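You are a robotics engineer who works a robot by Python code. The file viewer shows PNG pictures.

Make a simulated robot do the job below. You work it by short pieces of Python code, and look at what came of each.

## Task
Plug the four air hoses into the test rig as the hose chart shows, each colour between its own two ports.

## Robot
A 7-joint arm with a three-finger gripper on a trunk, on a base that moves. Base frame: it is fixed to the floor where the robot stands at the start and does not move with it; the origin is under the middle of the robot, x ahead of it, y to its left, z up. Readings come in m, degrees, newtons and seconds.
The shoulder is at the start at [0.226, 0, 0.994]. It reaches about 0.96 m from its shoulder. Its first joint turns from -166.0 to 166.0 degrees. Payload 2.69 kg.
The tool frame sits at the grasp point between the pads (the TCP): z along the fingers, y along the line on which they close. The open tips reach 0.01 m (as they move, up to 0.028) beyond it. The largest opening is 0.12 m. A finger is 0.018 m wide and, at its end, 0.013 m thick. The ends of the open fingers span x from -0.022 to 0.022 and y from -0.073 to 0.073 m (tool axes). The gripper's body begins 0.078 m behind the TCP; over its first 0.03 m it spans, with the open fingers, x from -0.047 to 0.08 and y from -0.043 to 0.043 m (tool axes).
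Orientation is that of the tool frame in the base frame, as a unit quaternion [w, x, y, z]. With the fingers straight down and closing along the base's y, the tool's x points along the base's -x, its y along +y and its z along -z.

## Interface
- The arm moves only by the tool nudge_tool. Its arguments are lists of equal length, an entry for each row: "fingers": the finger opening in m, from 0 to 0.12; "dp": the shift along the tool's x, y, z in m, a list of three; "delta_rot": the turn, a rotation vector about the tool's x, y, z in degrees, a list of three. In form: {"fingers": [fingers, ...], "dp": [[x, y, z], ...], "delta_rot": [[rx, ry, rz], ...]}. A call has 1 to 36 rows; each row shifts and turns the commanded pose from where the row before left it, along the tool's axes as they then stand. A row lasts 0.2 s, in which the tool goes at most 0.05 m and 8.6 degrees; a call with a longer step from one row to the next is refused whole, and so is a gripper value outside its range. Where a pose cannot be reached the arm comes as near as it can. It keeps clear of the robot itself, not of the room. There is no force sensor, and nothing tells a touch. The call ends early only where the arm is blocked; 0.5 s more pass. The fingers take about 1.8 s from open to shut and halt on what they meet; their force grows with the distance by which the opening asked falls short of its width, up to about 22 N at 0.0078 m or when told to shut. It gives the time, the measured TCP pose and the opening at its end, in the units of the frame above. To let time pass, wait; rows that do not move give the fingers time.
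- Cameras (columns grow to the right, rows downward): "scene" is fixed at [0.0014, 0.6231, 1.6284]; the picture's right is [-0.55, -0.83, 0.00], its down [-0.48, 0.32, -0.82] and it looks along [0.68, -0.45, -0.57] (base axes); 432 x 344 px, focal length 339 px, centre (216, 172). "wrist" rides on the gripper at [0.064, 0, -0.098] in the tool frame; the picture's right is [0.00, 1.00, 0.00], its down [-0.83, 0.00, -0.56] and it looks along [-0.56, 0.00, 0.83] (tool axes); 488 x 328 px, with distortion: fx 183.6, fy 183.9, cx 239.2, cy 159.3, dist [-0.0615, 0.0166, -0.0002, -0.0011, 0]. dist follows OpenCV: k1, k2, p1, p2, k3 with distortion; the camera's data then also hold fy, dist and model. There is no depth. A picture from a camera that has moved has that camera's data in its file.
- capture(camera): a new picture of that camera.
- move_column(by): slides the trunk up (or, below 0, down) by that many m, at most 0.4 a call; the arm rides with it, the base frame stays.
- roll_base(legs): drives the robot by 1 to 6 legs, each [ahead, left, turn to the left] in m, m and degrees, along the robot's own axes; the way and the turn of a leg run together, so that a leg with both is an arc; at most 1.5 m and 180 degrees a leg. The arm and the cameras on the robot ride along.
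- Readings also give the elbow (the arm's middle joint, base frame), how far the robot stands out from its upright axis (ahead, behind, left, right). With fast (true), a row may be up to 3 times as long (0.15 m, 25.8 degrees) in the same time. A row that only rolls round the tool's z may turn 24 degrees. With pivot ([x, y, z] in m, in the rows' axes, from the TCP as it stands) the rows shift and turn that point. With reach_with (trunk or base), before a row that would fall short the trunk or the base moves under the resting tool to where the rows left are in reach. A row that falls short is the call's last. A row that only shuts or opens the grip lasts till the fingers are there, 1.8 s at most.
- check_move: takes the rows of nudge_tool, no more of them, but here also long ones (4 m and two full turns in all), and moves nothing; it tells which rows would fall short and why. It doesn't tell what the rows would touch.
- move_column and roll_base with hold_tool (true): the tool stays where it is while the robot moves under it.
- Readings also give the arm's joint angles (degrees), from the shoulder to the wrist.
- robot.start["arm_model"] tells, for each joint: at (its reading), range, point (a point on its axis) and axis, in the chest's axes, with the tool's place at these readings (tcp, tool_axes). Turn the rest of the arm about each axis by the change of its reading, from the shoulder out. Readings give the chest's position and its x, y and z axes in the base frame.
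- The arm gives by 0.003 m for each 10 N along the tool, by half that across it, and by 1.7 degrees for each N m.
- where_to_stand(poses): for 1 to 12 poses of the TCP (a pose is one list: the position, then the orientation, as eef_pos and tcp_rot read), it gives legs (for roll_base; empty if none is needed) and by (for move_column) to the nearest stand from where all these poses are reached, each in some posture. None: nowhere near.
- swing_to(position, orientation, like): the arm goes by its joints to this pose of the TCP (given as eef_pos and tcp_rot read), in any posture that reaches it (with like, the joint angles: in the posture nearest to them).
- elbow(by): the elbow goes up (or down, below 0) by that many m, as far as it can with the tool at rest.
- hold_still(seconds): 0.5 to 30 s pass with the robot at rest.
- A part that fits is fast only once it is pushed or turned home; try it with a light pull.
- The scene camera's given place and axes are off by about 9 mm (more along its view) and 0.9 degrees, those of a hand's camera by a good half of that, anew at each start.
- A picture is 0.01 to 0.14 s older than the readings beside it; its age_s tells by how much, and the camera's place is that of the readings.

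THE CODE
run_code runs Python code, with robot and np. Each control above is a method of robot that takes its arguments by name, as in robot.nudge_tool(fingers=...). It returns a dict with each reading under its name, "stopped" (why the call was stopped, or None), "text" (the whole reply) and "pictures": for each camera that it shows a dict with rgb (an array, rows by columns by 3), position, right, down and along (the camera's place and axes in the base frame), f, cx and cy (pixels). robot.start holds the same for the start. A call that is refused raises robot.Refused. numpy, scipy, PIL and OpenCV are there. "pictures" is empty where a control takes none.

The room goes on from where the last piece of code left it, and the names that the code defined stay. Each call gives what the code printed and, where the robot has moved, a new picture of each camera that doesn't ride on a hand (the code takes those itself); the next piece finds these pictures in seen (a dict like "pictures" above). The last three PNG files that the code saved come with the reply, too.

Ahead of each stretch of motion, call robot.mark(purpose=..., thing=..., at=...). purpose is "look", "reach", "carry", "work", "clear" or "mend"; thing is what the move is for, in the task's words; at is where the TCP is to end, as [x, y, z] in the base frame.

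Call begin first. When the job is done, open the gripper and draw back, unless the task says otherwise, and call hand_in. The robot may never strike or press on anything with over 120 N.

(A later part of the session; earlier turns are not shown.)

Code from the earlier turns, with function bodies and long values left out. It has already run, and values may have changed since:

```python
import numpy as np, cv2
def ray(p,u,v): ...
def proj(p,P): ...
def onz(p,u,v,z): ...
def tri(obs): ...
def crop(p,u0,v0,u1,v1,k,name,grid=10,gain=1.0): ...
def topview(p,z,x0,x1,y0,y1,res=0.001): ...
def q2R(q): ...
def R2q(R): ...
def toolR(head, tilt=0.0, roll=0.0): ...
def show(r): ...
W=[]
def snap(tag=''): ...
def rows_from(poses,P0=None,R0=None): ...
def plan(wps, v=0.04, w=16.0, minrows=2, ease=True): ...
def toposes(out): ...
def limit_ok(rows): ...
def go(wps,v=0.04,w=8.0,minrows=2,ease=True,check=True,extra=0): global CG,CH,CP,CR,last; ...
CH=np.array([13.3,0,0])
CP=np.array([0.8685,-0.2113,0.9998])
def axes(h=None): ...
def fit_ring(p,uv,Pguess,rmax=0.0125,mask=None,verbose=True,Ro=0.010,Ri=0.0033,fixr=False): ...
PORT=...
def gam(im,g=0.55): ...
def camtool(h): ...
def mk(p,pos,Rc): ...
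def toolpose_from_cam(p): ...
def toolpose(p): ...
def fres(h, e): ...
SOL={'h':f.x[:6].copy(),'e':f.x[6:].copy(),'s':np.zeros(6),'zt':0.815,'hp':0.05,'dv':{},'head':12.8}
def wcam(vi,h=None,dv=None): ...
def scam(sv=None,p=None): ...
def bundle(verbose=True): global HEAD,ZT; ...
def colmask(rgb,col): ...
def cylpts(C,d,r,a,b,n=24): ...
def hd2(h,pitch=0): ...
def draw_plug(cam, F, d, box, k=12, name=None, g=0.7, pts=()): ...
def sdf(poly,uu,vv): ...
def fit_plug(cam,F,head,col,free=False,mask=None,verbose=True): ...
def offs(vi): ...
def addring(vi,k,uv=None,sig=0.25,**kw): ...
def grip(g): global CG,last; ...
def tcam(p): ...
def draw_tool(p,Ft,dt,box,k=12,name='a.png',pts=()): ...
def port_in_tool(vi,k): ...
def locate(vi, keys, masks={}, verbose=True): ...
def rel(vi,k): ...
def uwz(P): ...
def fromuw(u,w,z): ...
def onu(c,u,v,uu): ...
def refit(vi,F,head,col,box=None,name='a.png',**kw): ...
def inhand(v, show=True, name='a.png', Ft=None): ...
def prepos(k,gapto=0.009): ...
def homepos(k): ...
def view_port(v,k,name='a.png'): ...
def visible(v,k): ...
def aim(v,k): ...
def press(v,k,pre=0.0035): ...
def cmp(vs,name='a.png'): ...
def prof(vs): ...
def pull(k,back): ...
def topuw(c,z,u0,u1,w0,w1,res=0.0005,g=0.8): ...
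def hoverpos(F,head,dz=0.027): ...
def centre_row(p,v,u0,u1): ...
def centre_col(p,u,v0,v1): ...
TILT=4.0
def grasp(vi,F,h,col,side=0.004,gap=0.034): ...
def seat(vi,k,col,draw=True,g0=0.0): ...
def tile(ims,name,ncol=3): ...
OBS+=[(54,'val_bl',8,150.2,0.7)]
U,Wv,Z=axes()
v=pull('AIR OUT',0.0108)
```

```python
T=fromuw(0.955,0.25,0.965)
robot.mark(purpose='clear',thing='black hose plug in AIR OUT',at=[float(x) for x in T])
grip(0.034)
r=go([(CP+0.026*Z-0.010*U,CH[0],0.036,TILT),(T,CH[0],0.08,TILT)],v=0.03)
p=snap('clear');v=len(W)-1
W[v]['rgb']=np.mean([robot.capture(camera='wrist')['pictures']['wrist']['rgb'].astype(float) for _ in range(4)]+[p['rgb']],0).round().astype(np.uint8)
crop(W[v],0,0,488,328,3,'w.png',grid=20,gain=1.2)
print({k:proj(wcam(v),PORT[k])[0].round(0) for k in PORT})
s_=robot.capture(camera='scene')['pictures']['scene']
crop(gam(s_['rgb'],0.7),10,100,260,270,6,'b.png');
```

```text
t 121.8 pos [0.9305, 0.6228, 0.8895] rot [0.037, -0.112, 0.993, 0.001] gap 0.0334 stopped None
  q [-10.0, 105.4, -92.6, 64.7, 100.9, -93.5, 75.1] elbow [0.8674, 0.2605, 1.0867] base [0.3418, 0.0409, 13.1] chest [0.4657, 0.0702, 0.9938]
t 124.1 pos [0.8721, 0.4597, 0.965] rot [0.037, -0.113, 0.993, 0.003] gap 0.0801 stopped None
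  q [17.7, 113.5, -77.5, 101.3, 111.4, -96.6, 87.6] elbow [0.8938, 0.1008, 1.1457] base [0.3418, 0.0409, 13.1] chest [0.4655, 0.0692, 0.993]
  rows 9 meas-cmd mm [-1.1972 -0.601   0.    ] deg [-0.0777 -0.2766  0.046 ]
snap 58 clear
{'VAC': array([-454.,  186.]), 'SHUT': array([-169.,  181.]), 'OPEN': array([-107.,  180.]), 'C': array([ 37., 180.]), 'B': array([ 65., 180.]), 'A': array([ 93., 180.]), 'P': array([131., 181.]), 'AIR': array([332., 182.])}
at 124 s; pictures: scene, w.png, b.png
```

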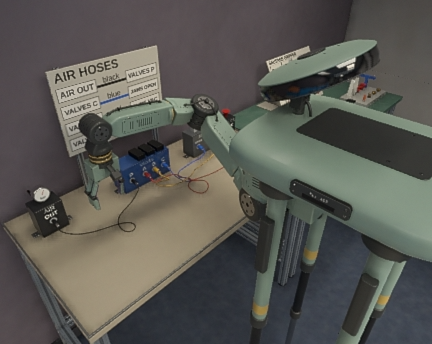

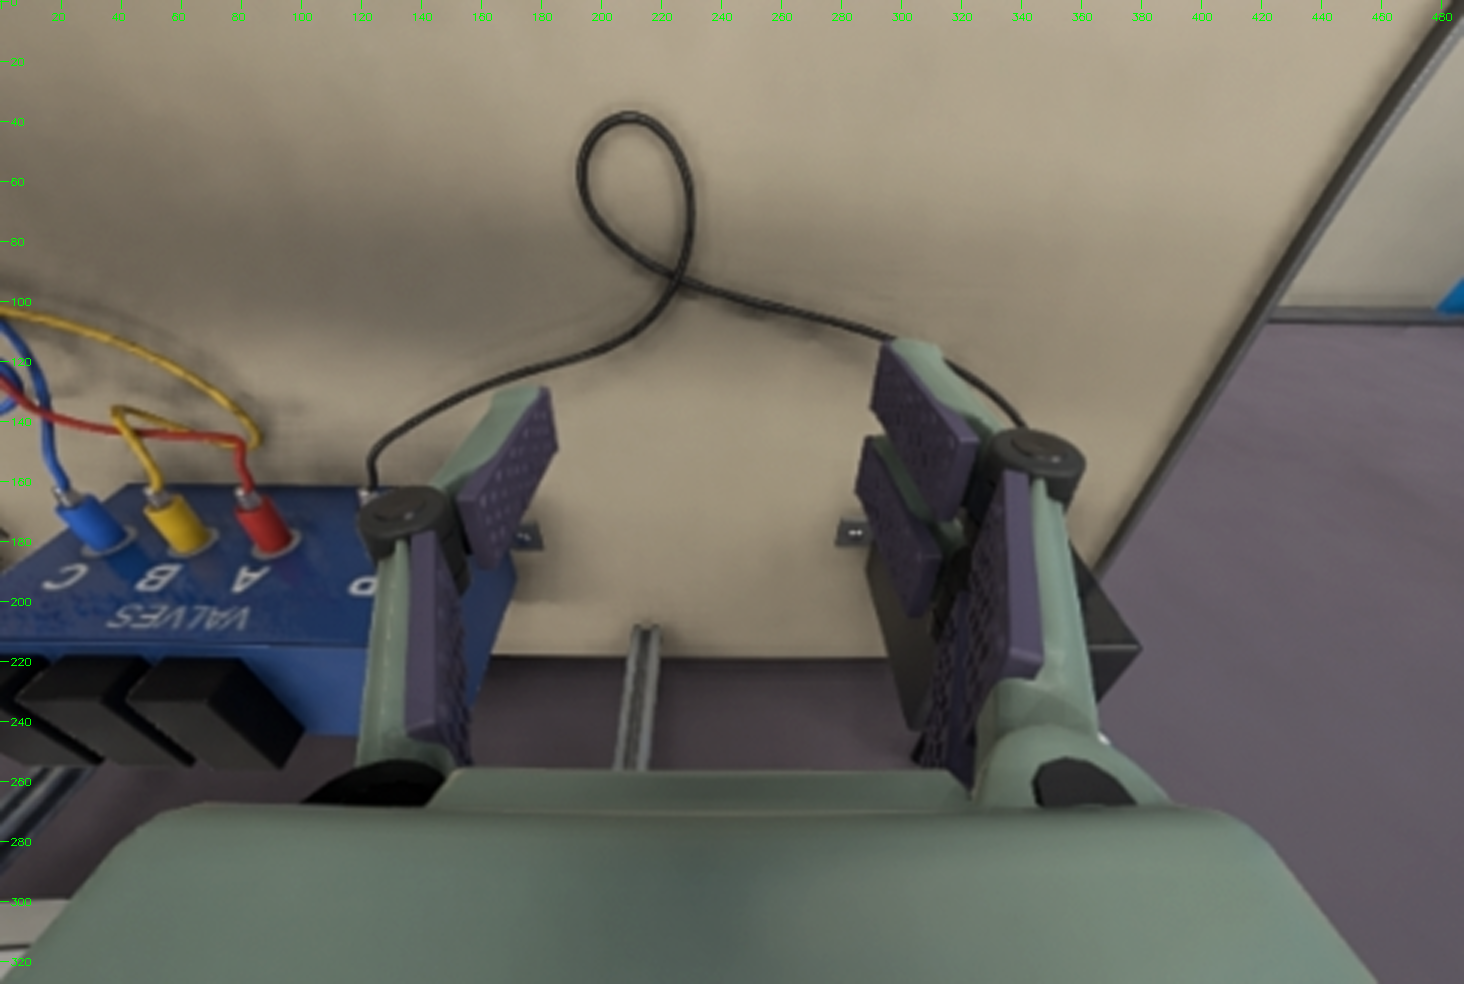

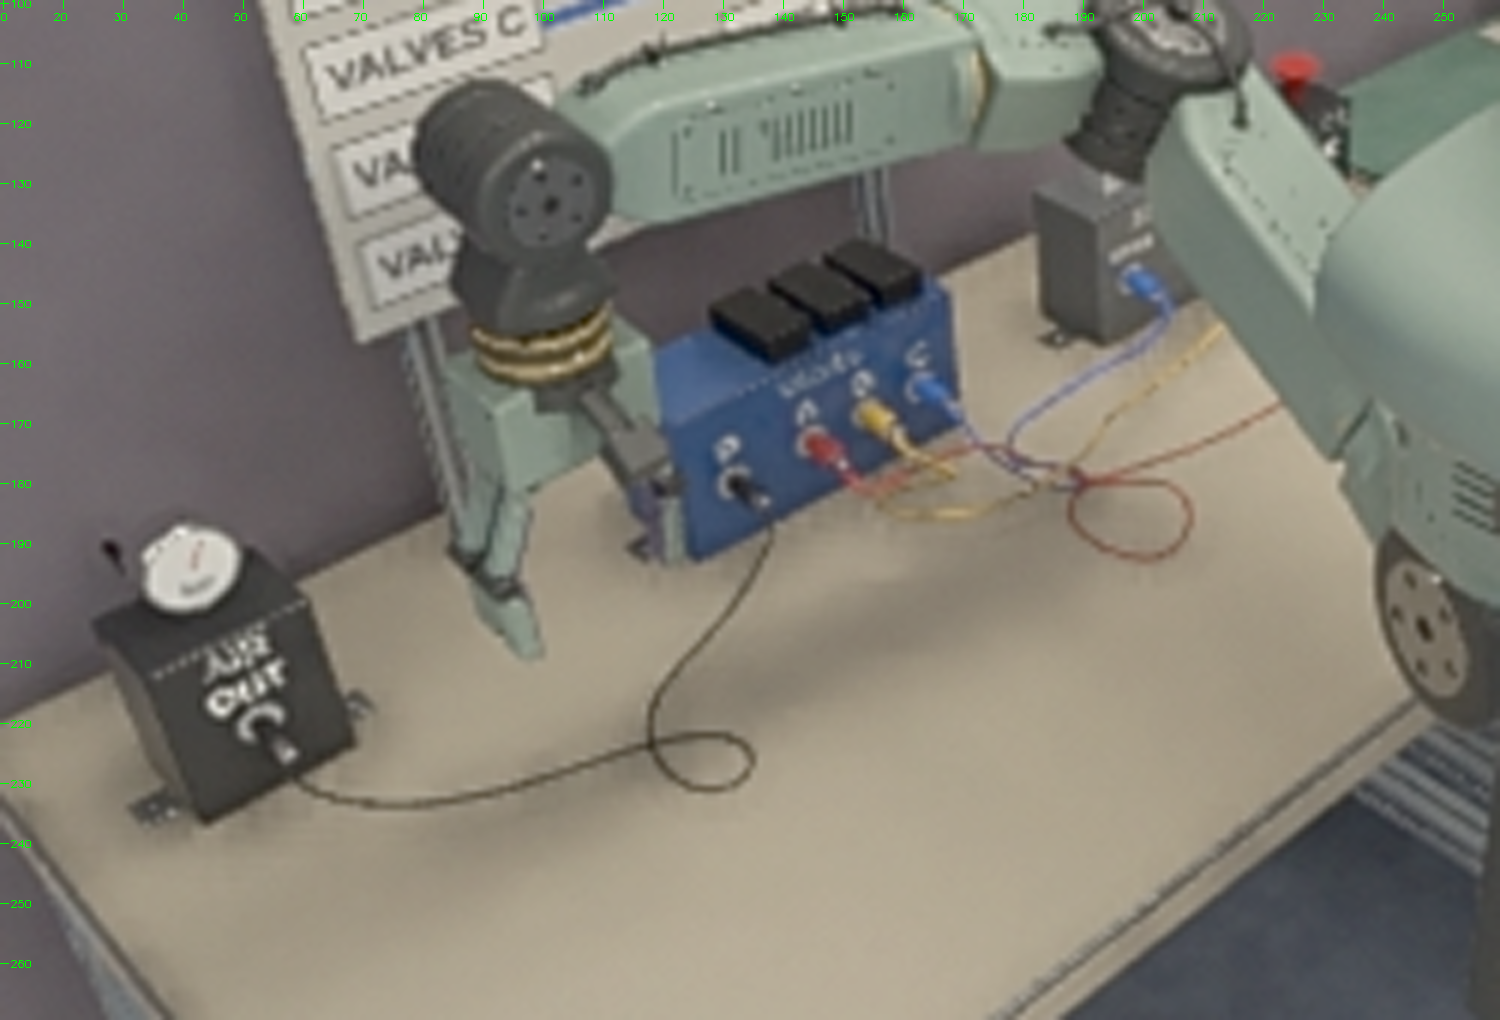

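Request:
hand_in()

```text
Handed in.
```

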